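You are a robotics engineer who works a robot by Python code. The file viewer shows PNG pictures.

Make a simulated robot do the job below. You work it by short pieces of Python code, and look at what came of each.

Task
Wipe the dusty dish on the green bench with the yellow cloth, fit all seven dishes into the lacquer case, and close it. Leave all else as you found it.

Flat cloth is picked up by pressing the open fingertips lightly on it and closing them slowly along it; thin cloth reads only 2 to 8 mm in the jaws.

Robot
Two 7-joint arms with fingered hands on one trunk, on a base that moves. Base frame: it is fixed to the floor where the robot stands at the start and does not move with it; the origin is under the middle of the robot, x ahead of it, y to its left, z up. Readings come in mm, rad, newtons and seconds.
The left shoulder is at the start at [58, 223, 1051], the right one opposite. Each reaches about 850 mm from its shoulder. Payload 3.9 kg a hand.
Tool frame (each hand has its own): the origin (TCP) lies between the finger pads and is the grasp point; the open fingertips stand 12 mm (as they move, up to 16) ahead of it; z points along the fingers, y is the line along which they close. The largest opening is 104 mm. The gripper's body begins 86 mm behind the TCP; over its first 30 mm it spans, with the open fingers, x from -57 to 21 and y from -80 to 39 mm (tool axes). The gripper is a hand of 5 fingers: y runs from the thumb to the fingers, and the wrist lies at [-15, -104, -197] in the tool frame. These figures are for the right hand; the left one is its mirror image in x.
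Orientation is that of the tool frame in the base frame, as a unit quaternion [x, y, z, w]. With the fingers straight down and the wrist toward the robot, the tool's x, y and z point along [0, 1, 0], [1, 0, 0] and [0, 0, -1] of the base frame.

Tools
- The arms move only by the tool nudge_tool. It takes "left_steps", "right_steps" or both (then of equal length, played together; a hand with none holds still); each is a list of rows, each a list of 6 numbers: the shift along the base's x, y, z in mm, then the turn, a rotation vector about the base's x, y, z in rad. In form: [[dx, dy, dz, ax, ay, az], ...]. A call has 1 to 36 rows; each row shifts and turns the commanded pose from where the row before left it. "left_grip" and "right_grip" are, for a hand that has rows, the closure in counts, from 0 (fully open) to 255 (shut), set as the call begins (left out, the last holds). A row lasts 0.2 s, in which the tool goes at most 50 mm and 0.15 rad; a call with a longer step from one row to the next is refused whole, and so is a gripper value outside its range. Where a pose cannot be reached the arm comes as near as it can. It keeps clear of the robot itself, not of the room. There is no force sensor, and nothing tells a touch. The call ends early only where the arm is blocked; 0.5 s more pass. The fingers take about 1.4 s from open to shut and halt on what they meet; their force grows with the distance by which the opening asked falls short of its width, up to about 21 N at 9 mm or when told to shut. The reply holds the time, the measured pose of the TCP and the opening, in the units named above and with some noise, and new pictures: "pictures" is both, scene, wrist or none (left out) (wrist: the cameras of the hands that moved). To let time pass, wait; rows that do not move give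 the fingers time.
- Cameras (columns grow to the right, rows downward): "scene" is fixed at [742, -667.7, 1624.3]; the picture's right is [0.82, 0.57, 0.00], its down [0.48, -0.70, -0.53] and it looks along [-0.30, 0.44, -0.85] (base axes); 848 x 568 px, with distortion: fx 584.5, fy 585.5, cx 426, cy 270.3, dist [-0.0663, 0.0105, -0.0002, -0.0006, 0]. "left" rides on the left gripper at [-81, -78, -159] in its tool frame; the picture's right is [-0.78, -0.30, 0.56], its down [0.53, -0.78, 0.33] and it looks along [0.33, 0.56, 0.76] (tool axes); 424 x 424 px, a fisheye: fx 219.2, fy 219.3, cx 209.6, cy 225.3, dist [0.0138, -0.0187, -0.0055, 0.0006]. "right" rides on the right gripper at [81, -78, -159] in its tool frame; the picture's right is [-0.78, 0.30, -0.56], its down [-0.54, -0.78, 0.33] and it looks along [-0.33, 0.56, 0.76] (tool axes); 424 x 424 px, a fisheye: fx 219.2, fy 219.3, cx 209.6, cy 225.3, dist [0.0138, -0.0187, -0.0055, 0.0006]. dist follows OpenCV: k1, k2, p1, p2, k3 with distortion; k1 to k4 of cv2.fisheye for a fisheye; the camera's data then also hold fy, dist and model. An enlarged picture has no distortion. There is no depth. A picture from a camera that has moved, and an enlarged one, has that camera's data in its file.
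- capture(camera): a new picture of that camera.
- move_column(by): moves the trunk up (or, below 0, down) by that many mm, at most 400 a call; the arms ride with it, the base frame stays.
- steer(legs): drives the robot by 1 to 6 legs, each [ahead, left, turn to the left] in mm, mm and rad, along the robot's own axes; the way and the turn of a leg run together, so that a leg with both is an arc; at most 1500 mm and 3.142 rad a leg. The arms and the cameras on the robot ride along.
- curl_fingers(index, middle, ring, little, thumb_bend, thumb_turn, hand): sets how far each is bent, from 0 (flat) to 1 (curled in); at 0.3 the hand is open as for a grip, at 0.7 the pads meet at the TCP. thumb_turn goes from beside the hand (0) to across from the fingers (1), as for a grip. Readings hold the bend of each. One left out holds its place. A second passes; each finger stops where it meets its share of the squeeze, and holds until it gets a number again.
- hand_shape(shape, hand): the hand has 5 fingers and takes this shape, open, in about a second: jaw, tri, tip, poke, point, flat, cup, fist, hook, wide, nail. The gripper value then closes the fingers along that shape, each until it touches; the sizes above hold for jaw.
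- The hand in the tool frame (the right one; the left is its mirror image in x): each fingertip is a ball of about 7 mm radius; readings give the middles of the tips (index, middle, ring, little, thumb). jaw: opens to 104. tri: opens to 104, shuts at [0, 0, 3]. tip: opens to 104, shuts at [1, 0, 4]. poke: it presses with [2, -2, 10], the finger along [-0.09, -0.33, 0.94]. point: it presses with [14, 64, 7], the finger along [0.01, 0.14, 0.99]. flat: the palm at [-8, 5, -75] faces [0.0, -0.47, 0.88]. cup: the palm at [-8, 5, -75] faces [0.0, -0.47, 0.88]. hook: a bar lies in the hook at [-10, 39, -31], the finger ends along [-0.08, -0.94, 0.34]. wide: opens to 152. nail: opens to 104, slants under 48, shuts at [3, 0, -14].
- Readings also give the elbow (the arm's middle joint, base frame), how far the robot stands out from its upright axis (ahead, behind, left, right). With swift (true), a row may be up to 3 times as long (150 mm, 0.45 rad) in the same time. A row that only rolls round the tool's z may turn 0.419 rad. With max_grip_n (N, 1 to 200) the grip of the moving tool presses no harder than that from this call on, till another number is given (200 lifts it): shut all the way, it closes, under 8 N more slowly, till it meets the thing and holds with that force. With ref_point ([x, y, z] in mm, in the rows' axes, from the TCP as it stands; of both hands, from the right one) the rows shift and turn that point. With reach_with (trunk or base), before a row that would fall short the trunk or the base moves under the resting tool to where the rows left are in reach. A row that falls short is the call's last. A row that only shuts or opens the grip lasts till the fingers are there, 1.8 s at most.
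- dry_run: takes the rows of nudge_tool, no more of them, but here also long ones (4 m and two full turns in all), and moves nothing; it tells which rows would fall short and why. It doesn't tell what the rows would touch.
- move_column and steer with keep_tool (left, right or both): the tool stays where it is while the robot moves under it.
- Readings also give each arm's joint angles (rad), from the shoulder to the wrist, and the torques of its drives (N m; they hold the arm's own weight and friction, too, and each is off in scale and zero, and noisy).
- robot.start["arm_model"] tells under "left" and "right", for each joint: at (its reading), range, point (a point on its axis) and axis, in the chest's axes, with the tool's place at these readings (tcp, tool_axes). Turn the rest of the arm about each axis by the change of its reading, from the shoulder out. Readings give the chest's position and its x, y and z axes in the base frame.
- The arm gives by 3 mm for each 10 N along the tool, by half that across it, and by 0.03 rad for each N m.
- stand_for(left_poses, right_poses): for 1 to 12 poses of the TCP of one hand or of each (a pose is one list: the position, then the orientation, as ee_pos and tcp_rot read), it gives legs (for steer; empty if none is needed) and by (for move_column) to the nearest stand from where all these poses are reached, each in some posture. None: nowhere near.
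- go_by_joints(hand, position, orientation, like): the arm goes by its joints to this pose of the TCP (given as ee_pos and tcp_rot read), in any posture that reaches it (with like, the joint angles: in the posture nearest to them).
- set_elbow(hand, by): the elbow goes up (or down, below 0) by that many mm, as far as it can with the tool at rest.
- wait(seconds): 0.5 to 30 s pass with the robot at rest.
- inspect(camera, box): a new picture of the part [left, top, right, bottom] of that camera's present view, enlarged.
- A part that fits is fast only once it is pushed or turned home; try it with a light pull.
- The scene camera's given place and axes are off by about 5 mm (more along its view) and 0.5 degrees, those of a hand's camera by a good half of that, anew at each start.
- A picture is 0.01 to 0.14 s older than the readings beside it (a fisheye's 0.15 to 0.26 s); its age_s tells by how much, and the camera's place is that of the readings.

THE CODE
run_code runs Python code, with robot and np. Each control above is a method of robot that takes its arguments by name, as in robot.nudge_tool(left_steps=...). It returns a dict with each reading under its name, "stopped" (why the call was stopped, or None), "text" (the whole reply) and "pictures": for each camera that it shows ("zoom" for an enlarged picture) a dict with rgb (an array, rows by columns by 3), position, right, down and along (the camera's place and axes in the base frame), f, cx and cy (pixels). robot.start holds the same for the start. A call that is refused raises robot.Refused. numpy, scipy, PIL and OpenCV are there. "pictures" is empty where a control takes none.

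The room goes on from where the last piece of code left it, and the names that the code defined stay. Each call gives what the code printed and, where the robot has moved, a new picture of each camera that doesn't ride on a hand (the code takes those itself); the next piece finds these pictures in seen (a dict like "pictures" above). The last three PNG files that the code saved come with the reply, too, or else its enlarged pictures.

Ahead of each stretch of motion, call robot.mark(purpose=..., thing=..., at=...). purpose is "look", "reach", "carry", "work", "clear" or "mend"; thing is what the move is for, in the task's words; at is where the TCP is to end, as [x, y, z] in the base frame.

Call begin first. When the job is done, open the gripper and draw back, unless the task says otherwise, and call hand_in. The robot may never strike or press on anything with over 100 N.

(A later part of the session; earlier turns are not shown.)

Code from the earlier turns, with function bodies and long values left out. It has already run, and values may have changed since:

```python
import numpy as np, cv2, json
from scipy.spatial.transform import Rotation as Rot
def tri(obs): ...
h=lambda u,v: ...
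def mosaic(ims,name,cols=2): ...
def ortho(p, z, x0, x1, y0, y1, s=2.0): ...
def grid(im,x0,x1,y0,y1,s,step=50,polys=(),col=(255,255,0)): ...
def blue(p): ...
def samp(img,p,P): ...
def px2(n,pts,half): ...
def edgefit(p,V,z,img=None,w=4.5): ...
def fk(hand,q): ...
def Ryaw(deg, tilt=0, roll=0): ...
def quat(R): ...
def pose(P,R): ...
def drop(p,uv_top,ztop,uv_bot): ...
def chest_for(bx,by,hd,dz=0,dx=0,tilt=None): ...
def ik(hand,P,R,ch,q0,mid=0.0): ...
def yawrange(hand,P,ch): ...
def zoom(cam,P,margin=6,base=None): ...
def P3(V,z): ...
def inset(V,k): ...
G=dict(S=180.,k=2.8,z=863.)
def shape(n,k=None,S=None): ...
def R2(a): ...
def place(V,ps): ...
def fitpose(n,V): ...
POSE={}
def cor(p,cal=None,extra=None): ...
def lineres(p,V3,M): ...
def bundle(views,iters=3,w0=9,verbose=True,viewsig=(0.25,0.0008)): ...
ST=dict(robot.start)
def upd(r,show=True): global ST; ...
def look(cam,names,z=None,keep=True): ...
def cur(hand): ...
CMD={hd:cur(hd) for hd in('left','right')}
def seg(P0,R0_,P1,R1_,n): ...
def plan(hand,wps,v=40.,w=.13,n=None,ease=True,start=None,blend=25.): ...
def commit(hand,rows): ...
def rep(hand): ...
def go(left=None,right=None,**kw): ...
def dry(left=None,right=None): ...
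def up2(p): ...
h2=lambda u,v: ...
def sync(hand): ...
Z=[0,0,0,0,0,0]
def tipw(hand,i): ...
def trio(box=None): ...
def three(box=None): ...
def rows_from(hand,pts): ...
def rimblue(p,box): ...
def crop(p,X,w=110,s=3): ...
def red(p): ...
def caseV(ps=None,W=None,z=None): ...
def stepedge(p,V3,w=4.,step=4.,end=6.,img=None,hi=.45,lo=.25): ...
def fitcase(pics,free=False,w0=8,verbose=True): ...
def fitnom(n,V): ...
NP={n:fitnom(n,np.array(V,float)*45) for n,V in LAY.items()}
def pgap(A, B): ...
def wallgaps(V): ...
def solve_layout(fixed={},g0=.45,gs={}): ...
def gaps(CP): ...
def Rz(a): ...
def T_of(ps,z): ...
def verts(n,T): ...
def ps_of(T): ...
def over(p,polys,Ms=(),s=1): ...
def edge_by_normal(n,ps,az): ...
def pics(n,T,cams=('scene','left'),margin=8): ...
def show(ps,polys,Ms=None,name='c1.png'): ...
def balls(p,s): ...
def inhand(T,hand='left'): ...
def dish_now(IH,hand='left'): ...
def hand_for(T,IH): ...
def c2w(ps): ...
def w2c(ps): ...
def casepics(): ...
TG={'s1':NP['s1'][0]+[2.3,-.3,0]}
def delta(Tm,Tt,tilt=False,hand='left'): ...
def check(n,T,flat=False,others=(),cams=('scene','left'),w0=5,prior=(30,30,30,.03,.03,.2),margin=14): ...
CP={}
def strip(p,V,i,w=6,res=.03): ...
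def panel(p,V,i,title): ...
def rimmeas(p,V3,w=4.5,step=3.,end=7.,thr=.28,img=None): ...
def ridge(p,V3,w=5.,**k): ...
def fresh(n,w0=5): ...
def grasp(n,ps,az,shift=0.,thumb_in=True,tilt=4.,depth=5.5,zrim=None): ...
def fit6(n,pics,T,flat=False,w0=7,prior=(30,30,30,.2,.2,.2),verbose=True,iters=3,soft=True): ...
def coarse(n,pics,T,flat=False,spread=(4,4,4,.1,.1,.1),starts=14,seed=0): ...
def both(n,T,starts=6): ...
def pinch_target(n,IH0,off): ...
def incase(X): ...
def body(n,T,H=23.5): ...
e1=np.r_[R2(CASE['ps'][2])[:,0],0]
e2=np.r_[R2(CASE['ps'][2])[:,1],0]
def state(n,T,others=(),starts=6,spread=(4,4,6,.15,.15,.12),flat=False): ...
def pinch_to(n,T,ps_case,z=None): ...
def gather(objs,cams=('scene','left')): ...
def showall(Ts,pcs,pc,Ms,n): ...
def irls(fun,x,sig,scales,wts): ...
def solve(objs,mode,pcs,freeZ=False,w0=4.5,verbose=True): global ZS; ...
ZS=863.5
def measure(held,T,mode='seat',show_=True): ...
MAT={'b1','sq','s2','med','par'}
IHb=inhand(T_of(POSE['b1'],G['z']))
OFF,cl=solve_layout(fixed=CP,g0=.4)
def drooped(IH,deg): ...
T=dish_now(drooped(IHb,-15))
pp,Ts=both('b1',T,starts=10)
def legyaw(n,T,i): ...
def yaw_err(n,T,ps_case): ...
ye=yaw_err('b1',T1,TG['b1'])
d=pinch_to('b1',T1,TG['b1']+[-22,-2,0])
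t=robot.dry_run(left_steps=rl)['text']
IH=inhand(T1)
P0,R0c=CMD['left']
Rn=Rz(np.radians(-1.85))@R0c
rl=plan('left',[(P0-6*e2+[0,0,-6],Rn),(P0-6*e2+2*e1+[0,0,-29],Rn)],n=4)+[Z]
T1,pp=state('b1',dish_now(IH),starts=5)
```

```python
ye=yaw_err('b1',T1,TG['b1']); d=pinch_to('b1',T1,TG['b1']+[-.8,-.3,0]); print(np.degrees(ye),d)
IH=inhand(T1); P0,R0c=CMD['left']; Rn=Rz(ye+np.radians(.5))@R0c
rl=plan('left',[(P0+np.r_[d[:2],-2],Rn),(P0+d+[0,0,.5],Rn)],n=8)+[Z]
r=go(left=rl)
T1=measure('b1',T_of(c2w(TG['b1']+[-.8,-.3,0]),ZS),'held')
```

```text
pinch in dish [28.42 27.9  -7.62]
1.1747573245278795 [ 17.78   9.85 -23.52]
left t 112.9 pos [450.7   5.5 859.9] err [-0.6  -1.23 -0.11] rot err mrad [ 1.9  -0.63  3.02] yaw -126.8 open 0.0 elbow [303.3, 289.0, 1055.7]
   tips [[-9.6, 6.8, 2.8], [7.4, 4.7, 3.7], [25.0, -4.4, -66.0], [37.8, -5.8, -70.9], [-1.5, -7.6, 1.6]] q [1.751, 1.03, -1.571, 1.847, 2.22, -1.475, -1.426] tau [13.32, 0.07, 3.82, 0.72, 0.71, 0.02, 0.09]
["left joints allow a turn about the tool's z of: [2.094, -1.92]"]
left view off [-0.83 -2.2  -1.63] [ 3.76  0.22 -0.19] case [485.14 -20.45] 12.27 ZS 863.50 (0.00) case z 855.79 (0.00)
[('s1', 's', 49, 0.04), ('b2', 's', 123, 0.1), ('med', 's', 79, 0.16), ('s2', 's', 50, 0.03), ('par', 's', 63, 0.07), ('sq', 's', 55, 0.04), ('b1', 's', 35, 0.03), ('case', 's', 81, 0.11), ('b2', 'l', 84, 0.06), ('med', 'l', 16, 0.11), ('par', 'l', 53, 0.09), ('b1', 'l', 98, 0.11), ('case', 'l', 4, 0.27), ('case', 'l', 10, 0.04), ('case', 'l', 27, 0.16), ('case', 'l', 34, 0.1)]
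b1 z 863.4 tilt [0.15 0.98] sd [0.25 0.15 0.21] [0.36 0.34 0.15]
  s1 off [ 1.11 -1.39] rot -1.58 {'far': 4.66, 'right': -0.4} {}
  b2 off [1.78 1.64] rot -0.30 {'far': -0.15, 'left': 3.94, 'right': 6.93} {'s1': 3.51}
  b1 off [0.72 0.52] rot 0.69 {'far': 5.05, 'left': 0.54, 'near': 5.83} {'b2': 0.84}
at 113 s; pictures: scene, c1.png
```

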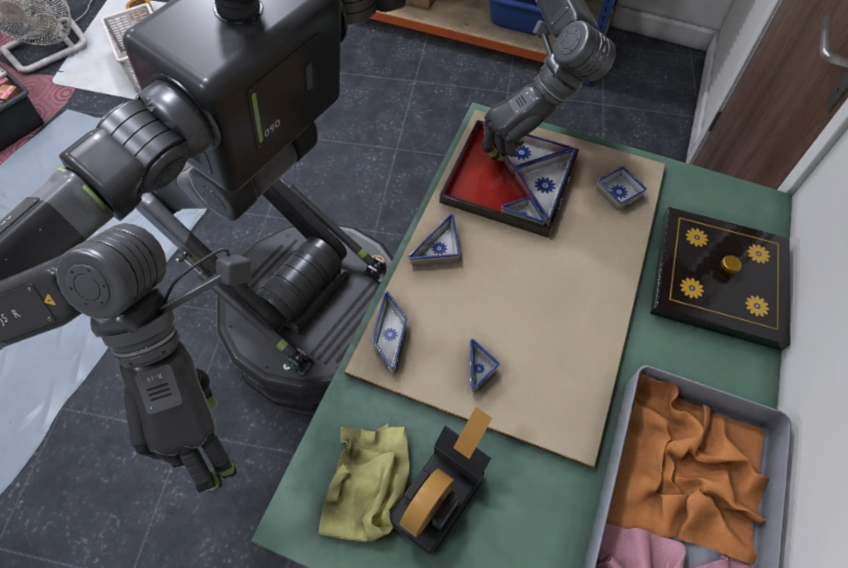

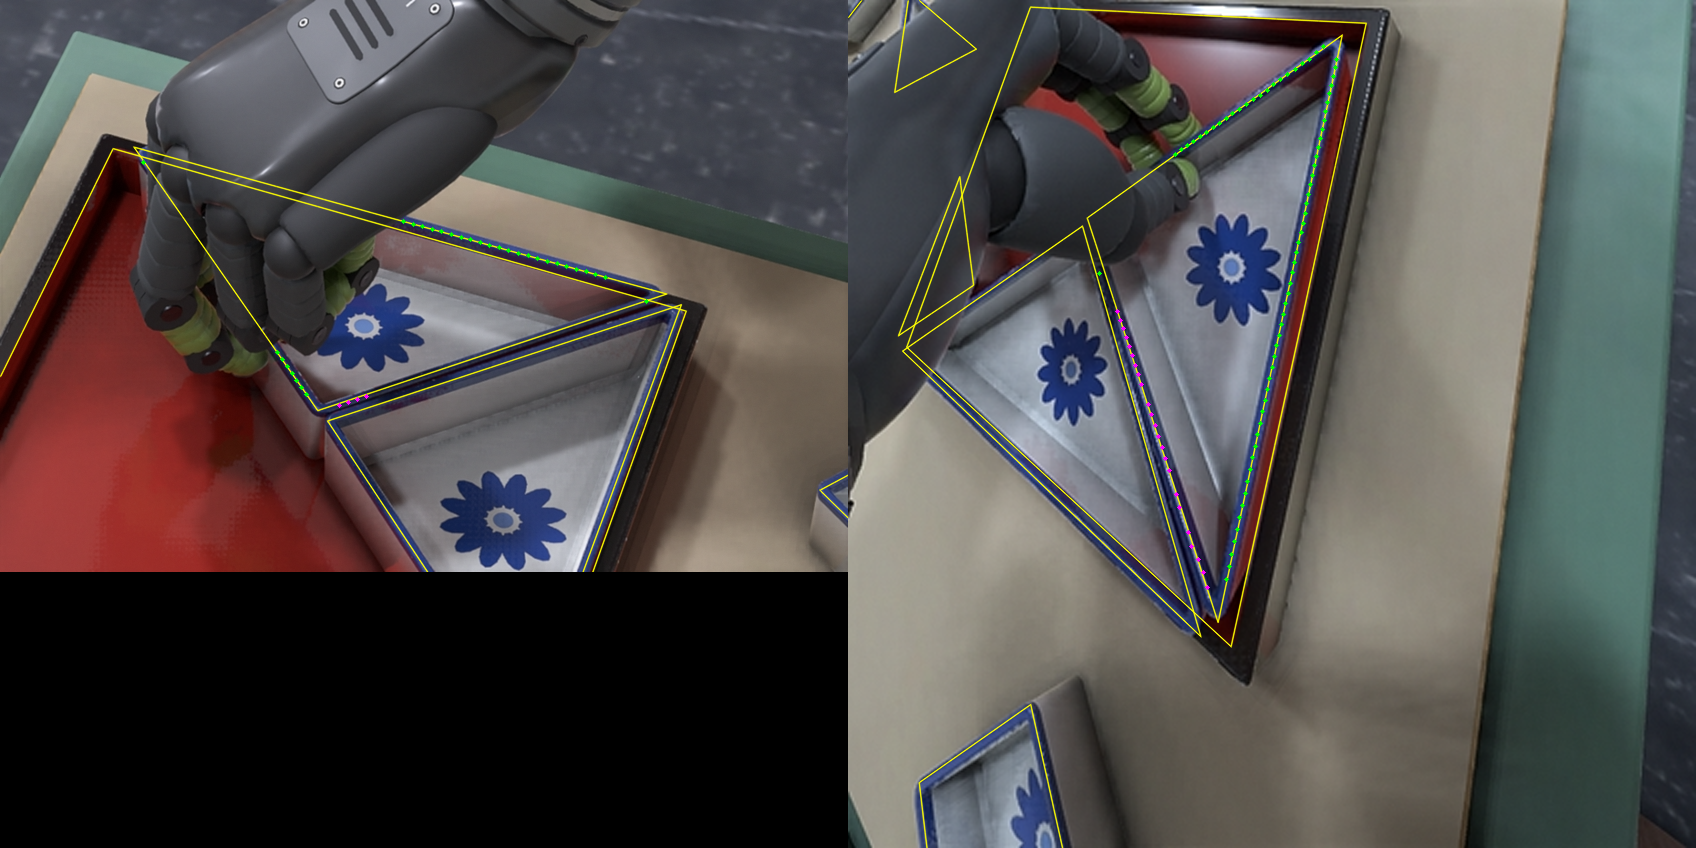

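```python
Pn,Rn=delta(T1,T_of(c2w(NP['b1'][0]+[2.0,1.9,0]),T1[1][2])); print(Pn-CMD['left'][0])
r=go(left=plan('left',[(Pn,Rn)],n=1))
robot.mark(purpose='clear',thing='large triangular dish',at=(CMD['left'][0]+[0,0,30]).round().tolist())
r=go(left=[Z],left_grip=220)
CP['b1']=w2c(ps_of(measure('b1',T_of(c2w(NP['b1'][0]+[1.5,1.3,0]),ZS),'seat')))
fresh('par')
def nominal(n,ps_world,rot):
    """the nominal pose that the dish reaches by turning about rot degrees"""
    return min(NP[n],key=lambda q:abs((np.degrees(c2w(q)[2]-ps_world[2])-rot+180)%360-180))
PG,RG=grasp('par',POSE['par'],22,shift=-20,tilt=0,depth=7.5)
P0,R0c=CMD['left']
def reach_rows(PG,RG,v=36,w=.14,up=26,top=42):
    P0,R0c=CMD['left']; rv=Rot.from_matrix(RG@R0c.T).as_rotvec(); d=(PG-P0)[:2]; u=np.r_[d/np.linalg.norm(d),0]; zt=max(P0[2],PG[2])+top
    Rm=lambda s: Rot.from_rotvec(rv*s).as_matrix()@R0c
    return plan('left',[(P0+[0,0,up],R0c),(np.r_[(P0+u*16)[:2],zt],Rm(.06)),(np.r_[(PG-u*16)[:2],zt-3],Rm(.94)),(PG+[0,0,26],RG)],v=v,w=w)+[[0,0,-12,0,0,0],[0,0,-9,0,0,0],[0,0,-5,0,0,0]]
rl=reach_rows(PG,RG,w=.148)
print(len(rl),robot.dry_run(left_steps=rl)['text'])
```

```text
[0.56 1.89 0.  ]
left t 113.5 pos [451.8   7.3 859.7] err [-0.05 -1.31 -0.31] rot err mrad [0.65 1.89 4.26] yaw -127.4 open 0.6 elbow [305.7, 288.6, 1053.4]
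   tips [[-9.4, 7.4, 3.9], [8.6, 4.7, 3.8], [25.0, -4.4, -66.0], [37.8, -5.8, -70.9], [0.0, -7.6, 2.3]] q [1.749, 1.03, -1.571, 1.843, 2.22, -1.482, -1.435] tau [12.94, -0.71, 3.58, -0.09, 0.47, 0.03, 0.07]
["left joints allow a turn about the tool's z of: [2.094, -1.92]"]
left t 115.1 pos [451.5   8.2 859.1] err [-0.35 -0.41 -0.91] rot err mrad [0.65 1.89 4.26] yaw -127.4 open 13.5 elbow [303.8, 287.4, 1054.3]
   tips [[-9.0, 13.0, 3.7], [9.7, 15.6, 4.3], [24.5, -5.4, -57.6], [36.4, -8.2, -62.2], [0.0, -15.5, 3.2]] q [1.749, 1.031, -1.571, 1.845, 2.218, -1.482, -1.436] tau [13.68, -1.06, 3.82, 0.5, 0.77, 0.1, 0.12]
["left joints allow a turn about the tool's z of: [2.094, -1.92]"]
left view off [ 0.19 -1.11  0.05] [ 3.23 -1.06  1.01] case [485.15 -20.51] 12.21 ZS 863.50 (0.00) case z 855.79 (0.00)
[('s1', 's', 49, 0.05), ('b2', 's', 124, 0.1), ('med', 's', 79, 0.16), ('s2', 's', 50, 0.03), ('par', 's', 62, 0.08), ('sq', 's', 55, 0.04), ('b1', 's', 31, 0.11), ('case', 's', 85, 0.12), ('b2', 'l', 73, 0.06), ('med', 'l', 19, 0.13), ('par', 'l', 55, 0.12), ('b1', 'l', 93, 0.12), ('case', 'l', 5, 0.37), ('case', 'l', 12, 0.27), ('case', 'l', 15, 0.22), ('case', 'l', 33, 0.09)]
  s1 off [ 1.2  -1.26] rot -1.54 {'far': 4.56, 'right': -0.24} {}
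  b2 off [1.78 1.72] rot -0.23 {'far': -0.04, 'left': 3.82, 'right': 7.05} {'s1': 3.46}
  b1 off [1.08 0.55] rot 0.58 {'far': 4.63, 'left': 0.67, 'near': 6.24} {'b2': 0.68}
par at [ 487.84 -384.97  857.43] yaw -67.55 tilt deg [ 0. -0.] sd [0.09 0.13 0.  ] [0.  0.  0.1] [[(22, -0.04), (2, -0.08), (22, -0.04), (15, -0.0)]]
edge 2 normal 22.4 s 41.8 of 83.3 pinch [ 514.08 -395.77  851.53]
23 every row is in reach
left fingertips at the last pose, as now bent (base frame): [[531.0, -399.0, 850.0], [525.0, -382.0, 850.0], [499.0, -375.0, 911.0], [493.0, -365.0, 917.0], [500.0, -402.0, 851.0]]
at 115 s; pictures: scene, c1.png
```

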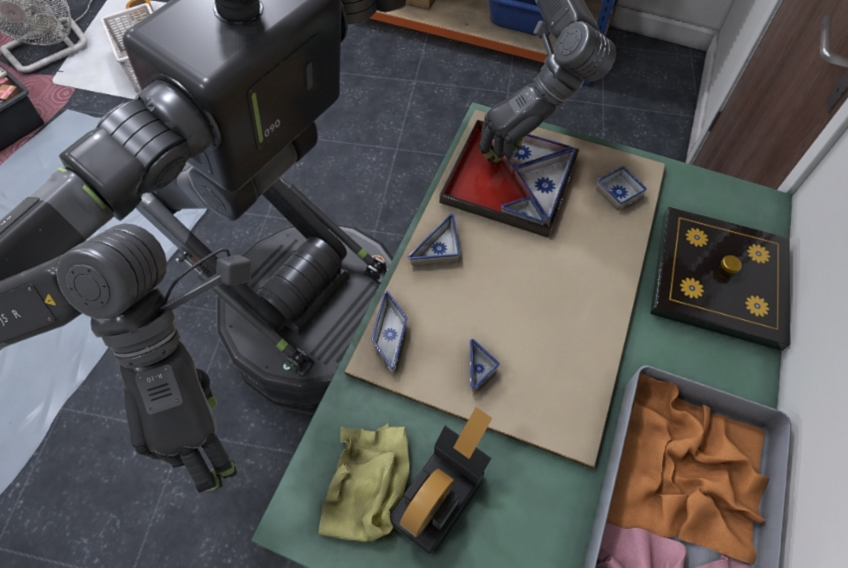

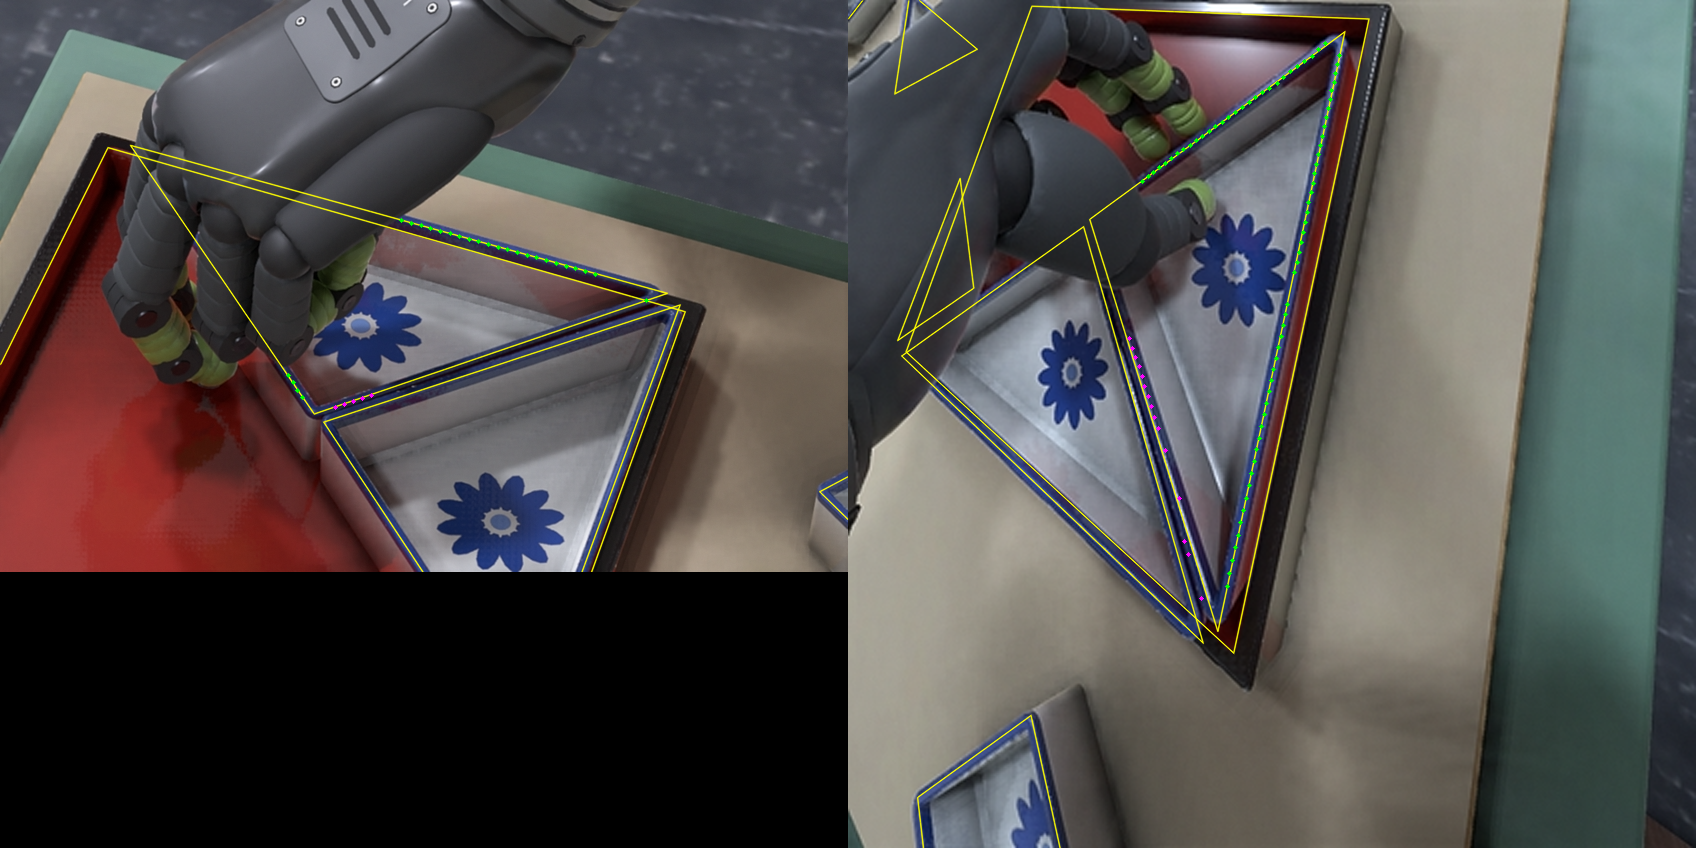

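```python
robot.mark(purpose='reach',thing='parallelogram dish',at=PG.round().tolist())
r=go(left=rl,left_grip=220)
pb=[cor(p) for p in pics('par',T_of(POSE['par'],G['z']))]; show(pb,[verts('par',T_of(POSE['par'],G['z']))])
```

```text
left t 120.2 pos [ 516.2 -396.1  853.6] err [ 2.3  -0.26 -1.43] rot err mrad [ 5.55  1.1  -1.97] yaw 22.3 open 12.8 elbow [415.5, -119.0, 1087.5]
   tips [[-9.0, 13.0, 3.7], [9.7, 15.6, 4.3], [24.7, -7.3, -55.5], [35.7, -9.0, -61.7], [0.0, -15.5, 3.2]] q [1.864, -0.363, -1.684, 1.3, 1.15, -1.747, 2.021] tau [14.83, 0.65, 3.06, -0.8, -0.84, -0.11, 0.03]
["left joints allow a turn about the tool's z of: [2.967, 0.0]"]
at 120 s; pictures: scene, c1.png
```

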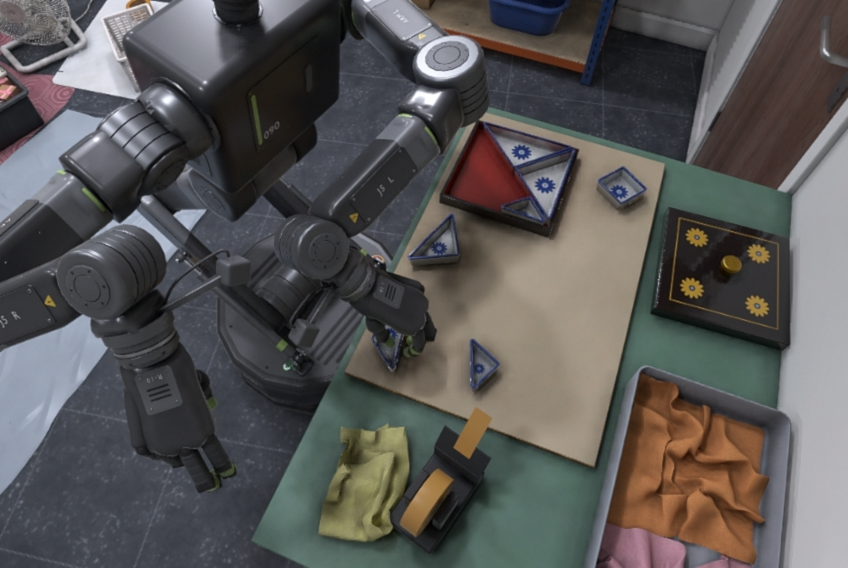

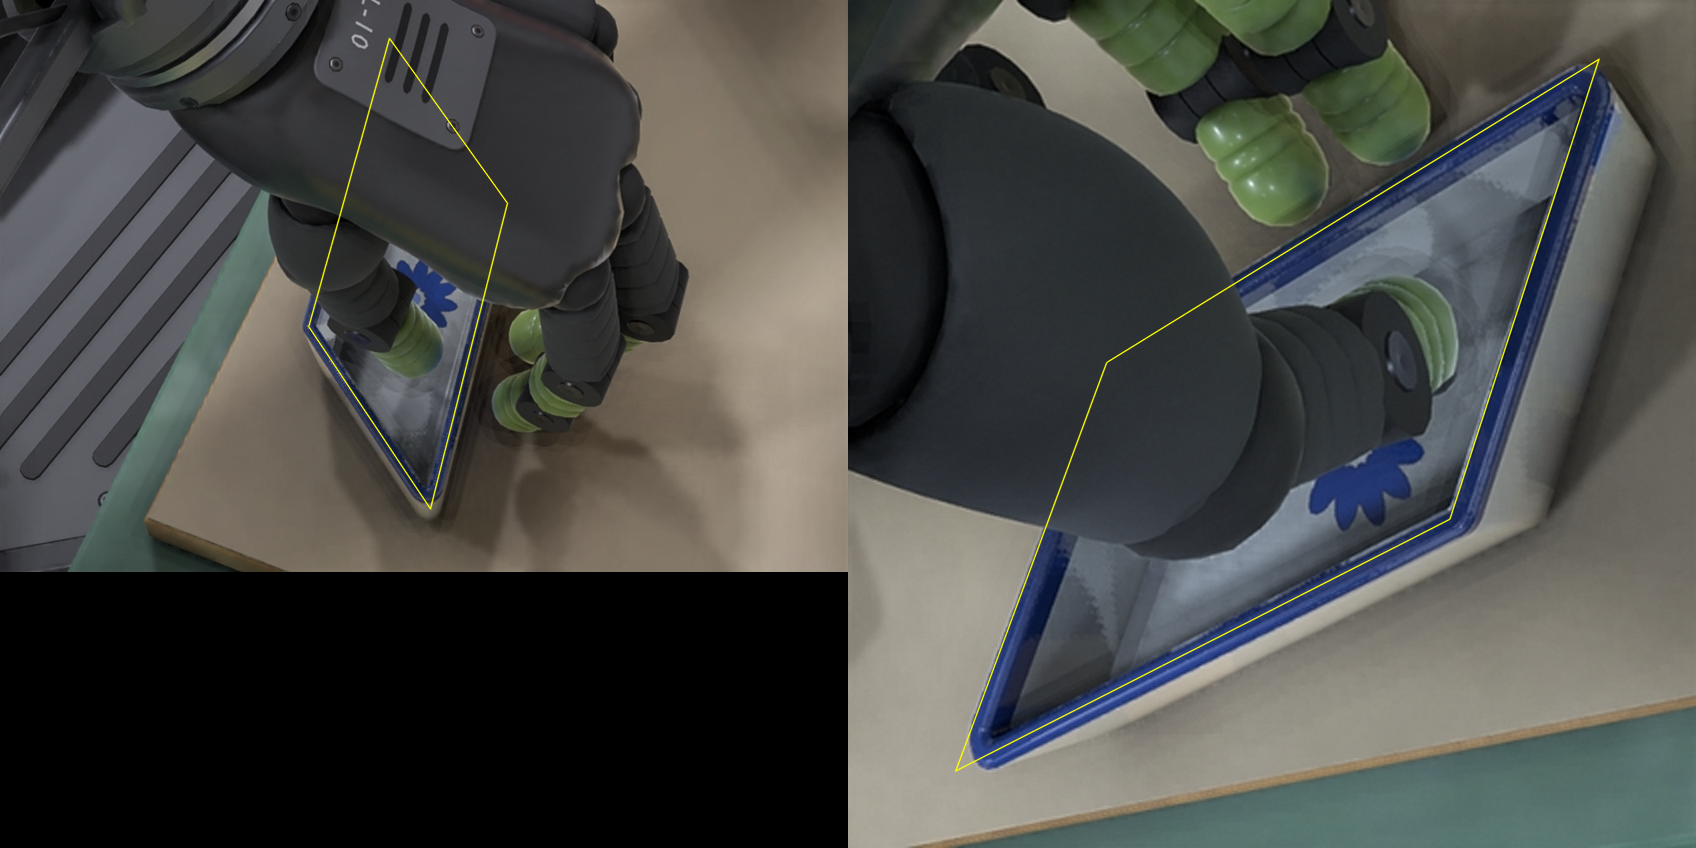

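```python
r=go(left=[Z],left_grip=255); MAT.discard('par')
q=nominal('par',POSE['par'],-10); NP['par']=[q]+[x for x in NP['par'] if x is not q]
OFF,cl=solve_layout(fixed=CP,g0=.4); print(OFF,cl)
TG['par']=NP['par'][0]+[-.6,3.2,0]; gaps(dict(CP,par=TG['par']))
IH=inhand(T_of(POSE['par']+[2,0,0],G['z']))
robot.mark(purpose='carry',thing='parallelogram dish',at=hand_for(T_of(c2w(TG['par']),ZS),IH)[0].round().tolist())
def carry_rows(PH,RH,zc,v=34,w=.12):
    P0,R0c=CMD['left']; rv=Rot.from_matrix(RH@R0c.T).as_rotvec(); d=(PH-P0)[:2]; u=np.r_[d/np.linalg.norm(d),0]; Rm=lambda s: Rot.from_rotvec(rv*s).as_matrix()@R0c
    return [[0,0,7,0,0,0],[0,0,14,0,0,0]]+plan('left',[(np.r_[(P0+u*14)[:2],zc],Rm(.05)),(np.r_[(PH-u*20)[:2],zc],Rm(.95)),(PH,RH)],v=v,w=w,start=(P0+[0,0,21],R0c))+[Z]
PH,RH=hand_for(T_of(c2w(TG['par']+[7,-17,0]),898),IH)
rl=carry_rows(PH,RH,903)
t=robot.dry_run(left_steps=rl+[[0,0,-35,0,0,0],[-10,15,0,0,0,0]])['text']; print(len(rl),t)
if t.startswith('every'):
    r=go(left=rl)
    T1,pp=state('par',dish_now(IH),starts=8); print('yaw err',np.degrees(yaw_err('par',T1,TG['par'])))
```

```text
left t 121.6 pos [ 516.3 -396.3  853.3] err [ 2.4  -0.46 -1.73] rot err mrad [ 5.55  1.1  -1.97] yaw 22.3 open 0.0 elbow [415.5, -119.0, 1087.5]
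   tips [[-6.9, 6.8, 4.5], [13.6, 5.9, 3.0], [24.8, -6.6, -59.8], [36.0, -8.3, -65.8], [1.3, -6.3, 3.0]] q [1.862, -0.365, -1.686, 1.3, 1.148, -1.747, 2.021] tau [16.01, 1.82, 3.26, -0.53, -0.68, -0.24, 0.09]
["left joints allow a turn about the tool's z of: [2.967, 0.0]"]
{'med': array([0.39, 0.39]), 'par': array([1.04, 1.04]), 's2': array([ 0., -0.]), 'sq': array([1.04, 1.04])} 2.4783268077552605
  s1 off [ 1.2  -1.26] rot -1.54 {'far': 4.56, 'right': -0.24} {}
  b2 off [1.78 1.72] rot -0.23 {'far': -0.04, 'left': 3.82, 'right': 7.05} {'s1': 3.46}
  b1 off [1.08 0.55] rot 0.58 {'far': 4.63, 'left': 0.67, 'near': 6.24} {'b2': 0.68}
  par off [-0.6  3.2] rot 0.00 {'left': 2.22, 'near': 1.47} {'b1': 0.08}
16 left hand would fall short: row 17, 18 (row 17: joint 4 at its end (1 is at the shoulder); short by 24.0 mm and 0.0 rad; the last pose is in reach with the trunk moved by 50.0 mm; with reach_with the robot looks for a place from which the rows are in reach)
left fingertips at the last pose, as now bent (base frame): [[446.0, -31.0, 854.0], [441.0, -10.0, 855.0], [425.0, -3.0, 918.0], [422.0, 8.0, 924.0], [432.0, -26.0, 855.0]]
at 122 s; pictures: scene
```

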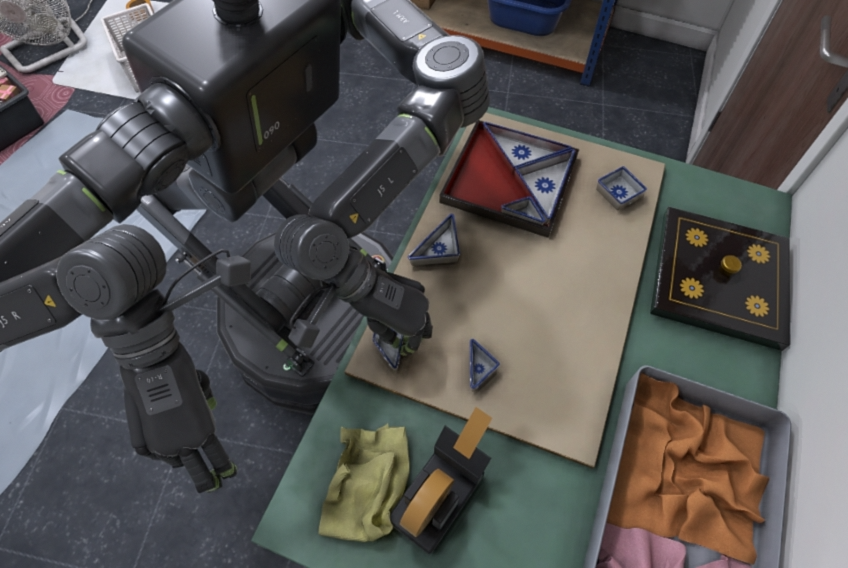

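```python
TG['par']=NP['par'][0]+[-.5,2.8,0]
r=go(left=rl)
if not r.get('stopped'):
    r=upd(robot.move_column(by=80,keep_tool='left'),False); rep('left'); print(ST['chest position'],ST['right_ee_pos'],r.get('stopped')); sync('right')
    T1,pp=state('par',dish_now(IH),starts=8); print('yaw err',np.degrees(yaw_err('par',T1,TG['par'])))
```

```text
left t 125.1 pos [446.7 -39.8 894.4] err [-0.92  0.98  0.53] rot err mrad [ 5.9  -1.72  1.39] yaw 12.2 open 0.0 elbow [337.4, 250.7, 1128.2]
   tips [[-11.9, 1.9, 2.6], [8.2, 7.7, 4.6], [25.1, -4.3, -65.4], [37.2, -5.5, -71.2], [2.1, -7.0, 3.0]] q [2.107, 0.859, -1.759, 2.51, 1.162, -1.621, 1.85] tau [12.2, -2.31, 3.13, -1.63, -0.71, -0.19, 0.13]
["left joints allow a turn about the tool's z of: [0.0, -1.222]"]
left t 127.0 pos [446.4 -39.3 893.9] err [-1.22  1.48  0.03] rot err mrad [ 5.9  -1.72  1.39] yaw 12.2 open 0.0 elbow [324.7, 241.0, 1175.4]
   tips [[-6.4, 5.7, 4.3], [13.0, 4.2, 1.7], [25.1, -4.3, -65.4], [37.2, -5.5, -71.2], [0.2, -7.5, 3.0]] q [1.831, 0.815, -1.97, 2.416, 0.834, -1.501, 1.911] tau [13.06, -1.46, 3.0, 1.0, -0.81, -0.16, 0.1]
[51.7, -206.4, 1138.1] [450.3, -649.9, 1066.0] None
case [485.14 -20.62] 12.11 W 183.25 z 855.79 [(67, [-0.02, -0.23, -0.21])]
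coarse [-0.59 -0.59 -0.58 -0.58 -0.58]
par at [424.14 -21.69 894.58] yaw -82.24 tilt deg [-8.36  1.78] sd [0.11 0.36 0.47] [0.45 1.26 0.22] [[(11, -0.93), (10, -1.06)], [(23, -0.05), (15, 0.03), (10, -0.06), (10, -0.0)]]
rim [[-75.1, 74.6, 888.6], [-81.4, -8.3, 892.9], [-44.7, -51.1, 900.6], [-38.3, 31.8, 896.3]] 
foot [[-71.9, 73.2, 865.4], [-78.2, -9.7, 869.6], [-41.5, -52.6, 877.3], [-35.1, 30.4, 873.1]]
yaw err 4.362230250270375
at 127 s; pictures: scene, c1.png
```

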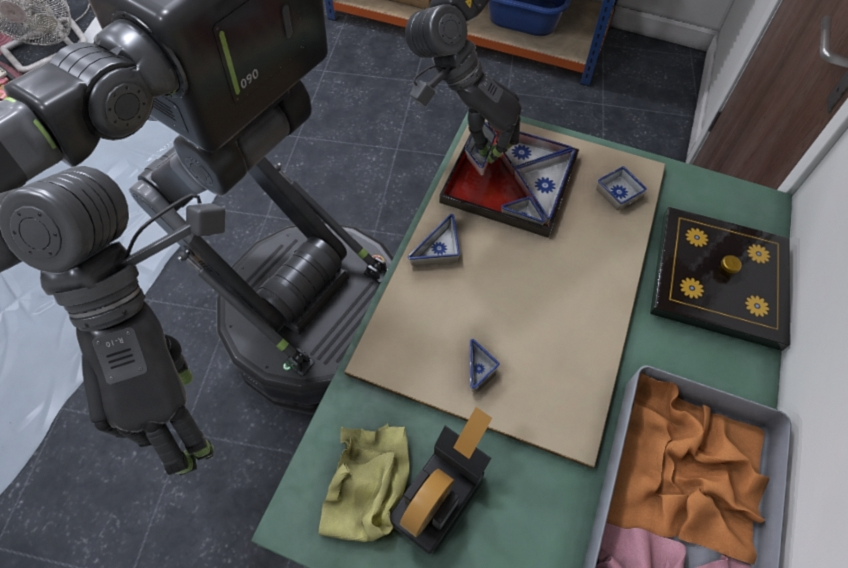

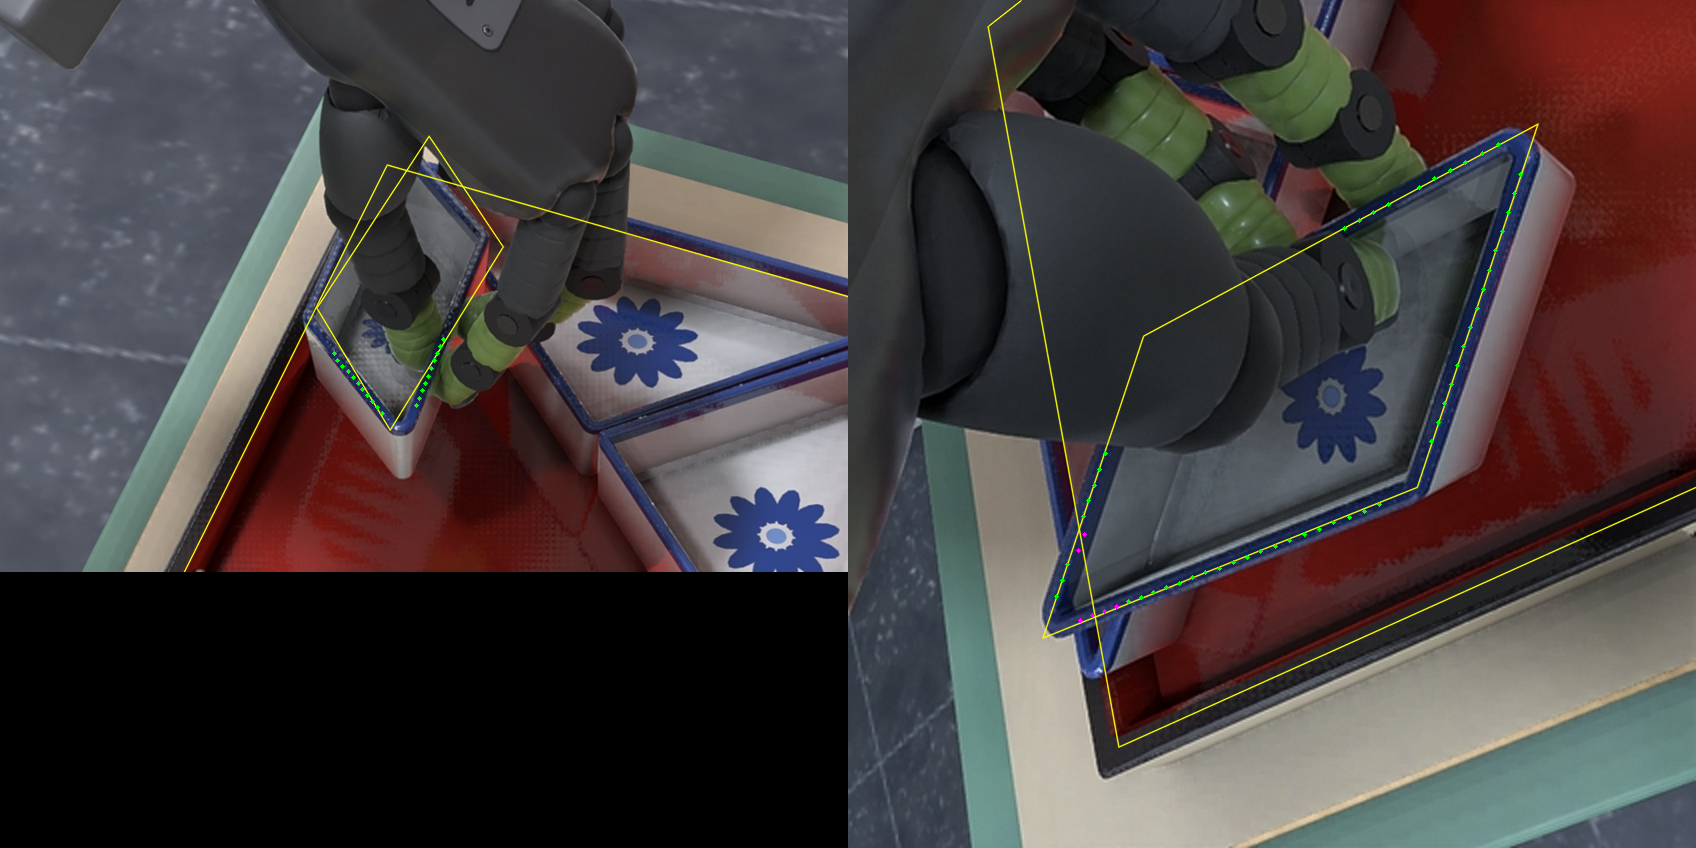

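```python
IHp=IH
PH,RH=hand_for(T_of(c2w(TG['par']+[15,-38,0]),ZS),IHp); print(PH)
P0,R0c=CMD['left']
rl=plan('left',[(np.r_[PH[:2],P0[2]-2],RH),(PH+[0,0,.3],RH)],v=14)+[Z]
t=robot.dry_run(left_steps=rl)['text']; print(len(rl),t)
if t.startswith('every'):
    r=go(left=rl)
    T1,pp=state('par',dish_now(IHp),starts=8,spread=(4,4,2,.03,.03,.15)); print('yaw err',np.degrees(yaw_err('par',T1,TG['par'])))
```

```text
[459.98 -60.05 859.37]
6 every row is in reach
left fingertips at the last pose, as now bent (base frame): [[467.0, -65.0, 856.0], [461.0, -46.0, 858.0], [450.0, -36.0, 925.0], [447.0, -25.0, 931.0], [453.0, -61.0, 857.0]]
left t 129.4 pos [460.3 -58.8 859.8] err [0.32 1.25 0.13] rot err mrad [ 4.63 -3.27  1.61] yaw 12.1 open 0.0 elbow [346.9, 219.1, 1154.4]
   tips [[-5.7, 7.1, 4.7], [8.4, 3.2, 3.1], [25.1, -4.3, -65.4], [37.2, -5.5, -71.2], [-0.1, -6.1, 3.4]] q [1.731, 0.721, -2.002, 2.32, 0.74, -1.477, 1.96] tau [13.63, -0.24, 3.01, 1.44, -0.84, -0.21, 0.02]
["left joints allow a turn about the tool's z of: [1.222, -1.222]"]
case [485.17 -20.57] 12.01 W 183.25 z 855.79 [(65, [-0.01, -0.24, -0.21])]
coarse [-0.87 -0.87 -0.87 -0.87 -0.87]
par at [434.68 -52.14 864.12] yaw -63.27 tilt deg [-2.01 -0.  ] sd [0.09 0.2  0.23] [0.3  0.49 0.17] [[(11, -0.04), (15, 0.24), (12, -0.12), (5, -0.34)], [(23, 0.05), (14, -0.27), (10, 0.05), (14, 0.07)]]
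rim [[-91.1, 34.2, 862.5], [-69.9, -46.3, 863.8], [-20.8, -75.0, 865.7], [-42.0, 5.5, 864.4]] 
foot [[-90.3, 34.1, 839.0], [-69.1, -46.5, 840.3], [-20.0, -75.2, 842.2], [-41.2, 5.4, 840.9]]
yaw err -14.724430904676336
at 129 s; pictures: scene, c1.png
```

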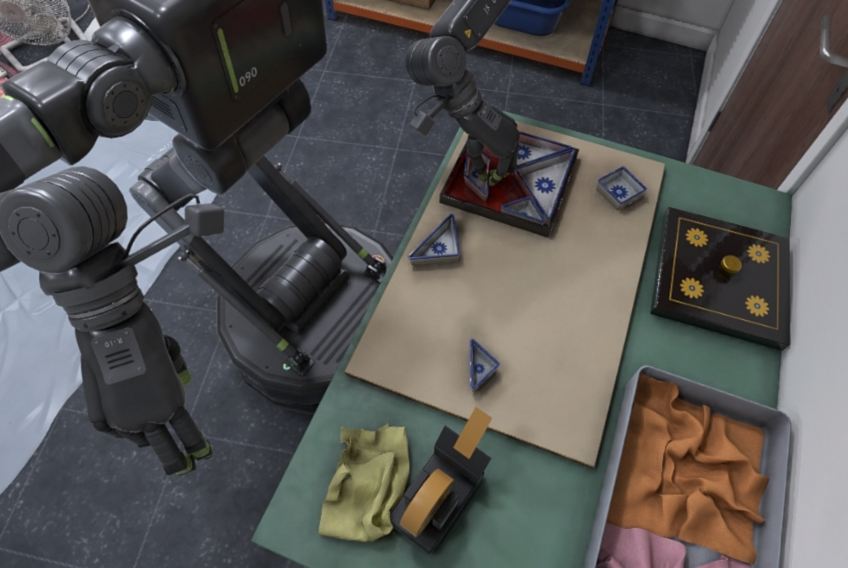

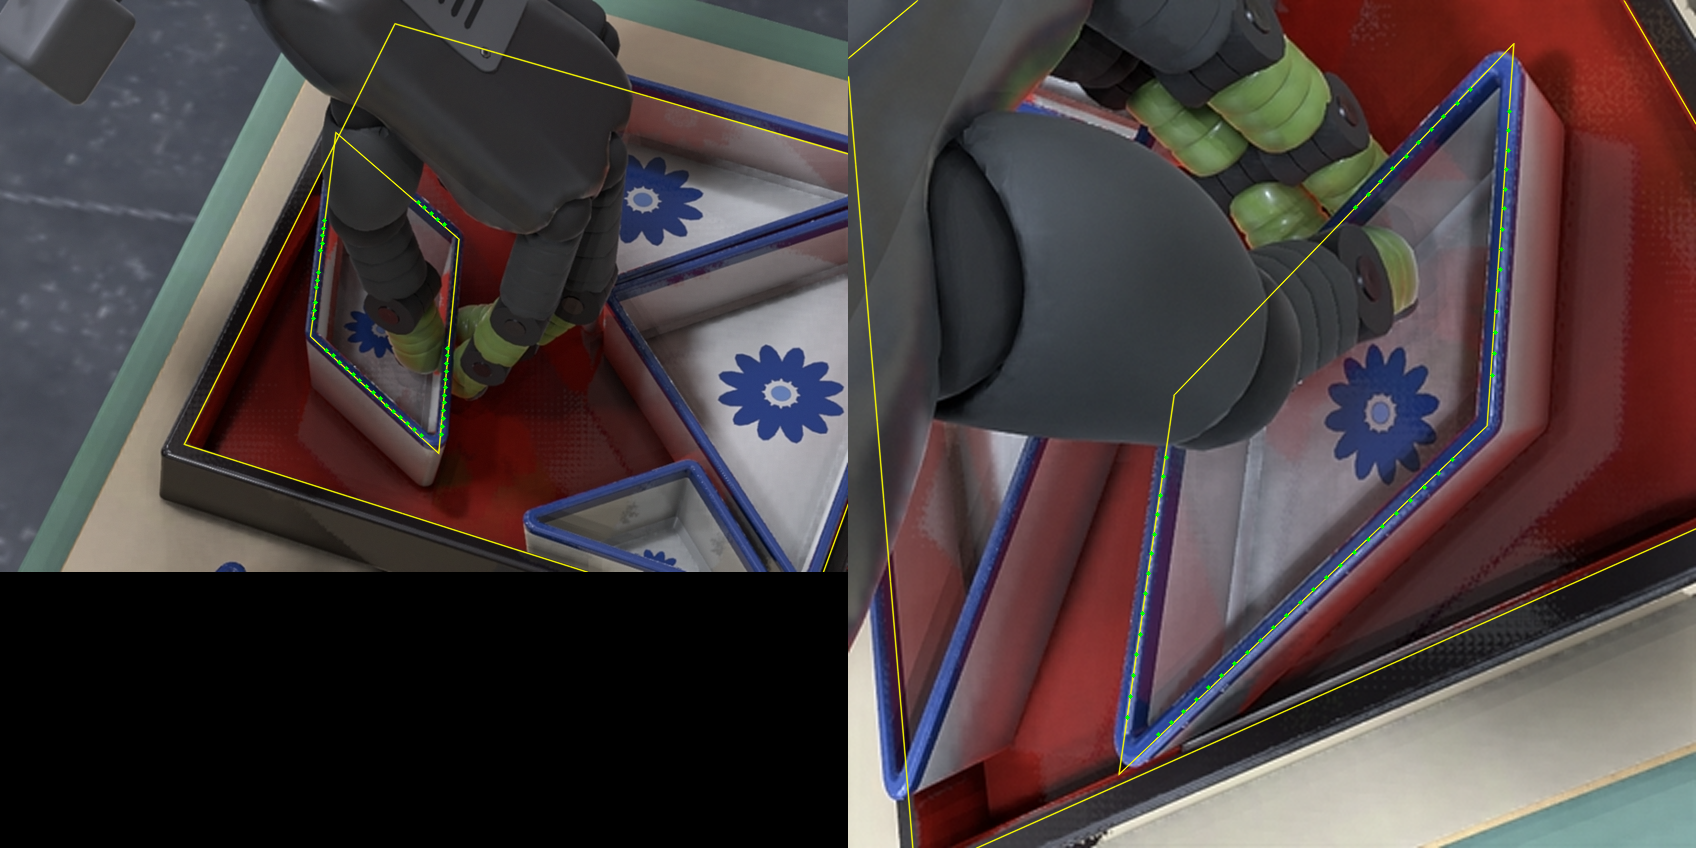

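```python
d=pinch_to('par',T1,TG['par']+[.8,-3.5,0]); print(d)
P0,R0c=CMD['left']; Rn=Rz(np.radians(-6))@R0c
rl=plan('left',[(P0+np.r_[d[:2],.3],Rn)],n=7)+[Z]
t=robot.dry_run(left_steps=rl)['text']; print(len(rl),t)
if t.startswith('every'):
    r=go(left=rl,left_grip=255,max_grip_n=9)
    T1=measure('par',T_of(c2w(TG['par']+[.8,-3.5,0]),ZS),'held')
```

```text
pinch in dish [17.32 19.65 -8.72]
[-22.59  32.69  -1.52]
8 every row is in reach
left fingertips at the last pose, as now bent (base frame): [[446.0, -31.0, 855.0], [440.0, -17.0, 857.0], [430.0, -3.0, 925.0], [428.0, 9.0, 931.0], [432.0, -28.0, 857.0]]
left t 131.2 pos [436.8 -26.5 860.6] err [-0.59  0.86  0.63] rot err mrad [ 6.11 -7.4   8.5 ] yaw 6.5 open 0.0 elbow [310.2, 261.3, 1153.4]
   tips [[-7.9, 7.5, 3.7], [8.9, 7.2, 4.4], [25.1, -4.3, -65.4], [37.2, -5.5, -71.2], [1.4, -6.8, 3.2]] q [1.747, 0.895, -2.058, 2.433, 0.642, -1.396, 1.838] tau [12.47, -0.56, 2.68, 1.53, -0.83, -0.21, 0.02]
["left joints allow a turn about the tool's z of: [1.047, -1.222]"]
left view off [ 2.29 -3.24 -0.74] [ 0.31 -2.74  0.3 ] case [485.32 -20.24] 11.93 ZS 863.50 (0.00) case z 855.79 (0.00)
[('s1', 's', 49, 0.06), ('b2', 's', 124, 0.08), ('b1', 's', 61, 0.04), ('med', 's', 79, 0.15), ('s2', 's', 50, 0.04), ('sq', 's', 55, 0.03), ('par', 's', 23, 0.1), ('case', 's', 53, 0.15), ('s1', 'l', 46, 0.04), ('b2', 'l', 63, 0.04), ('b1', 'l', 13, 0.04), ('sq', 'l', 54, 0.04), ('par', 'l', 54, 0.08), ('case', 'l', 22, 0.08), ('case', 'l', 10, 0.34), ('case', 'l', 45, 0.11)]
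par z 864.5 tilt [-3.16  0.04] sd [0.24 0.5  0.74] [0.72 1.64 0.3 ]
  s1 off [ 1.37 -1.21] rot -1.15 {'far': 4.31, 'right': 0.06} {}
  b2 off [1.59 1.9 ] rot 0.04 {'far': 0.43, 'left': 3.52, 'right': 7.35} {'s1': 3.54}
  b1 off [1.41 1.58] rot -0.18 {'far': 3.94, 'left': 0.23, 'near': 6.93} {'b2': 1.16}
  par off [0.86 0.67] rot -3.79 {'left': 3.55, 'near': 1.55} {'b1': -0.95}
at 131 s; pictures: scene, c1.png
```

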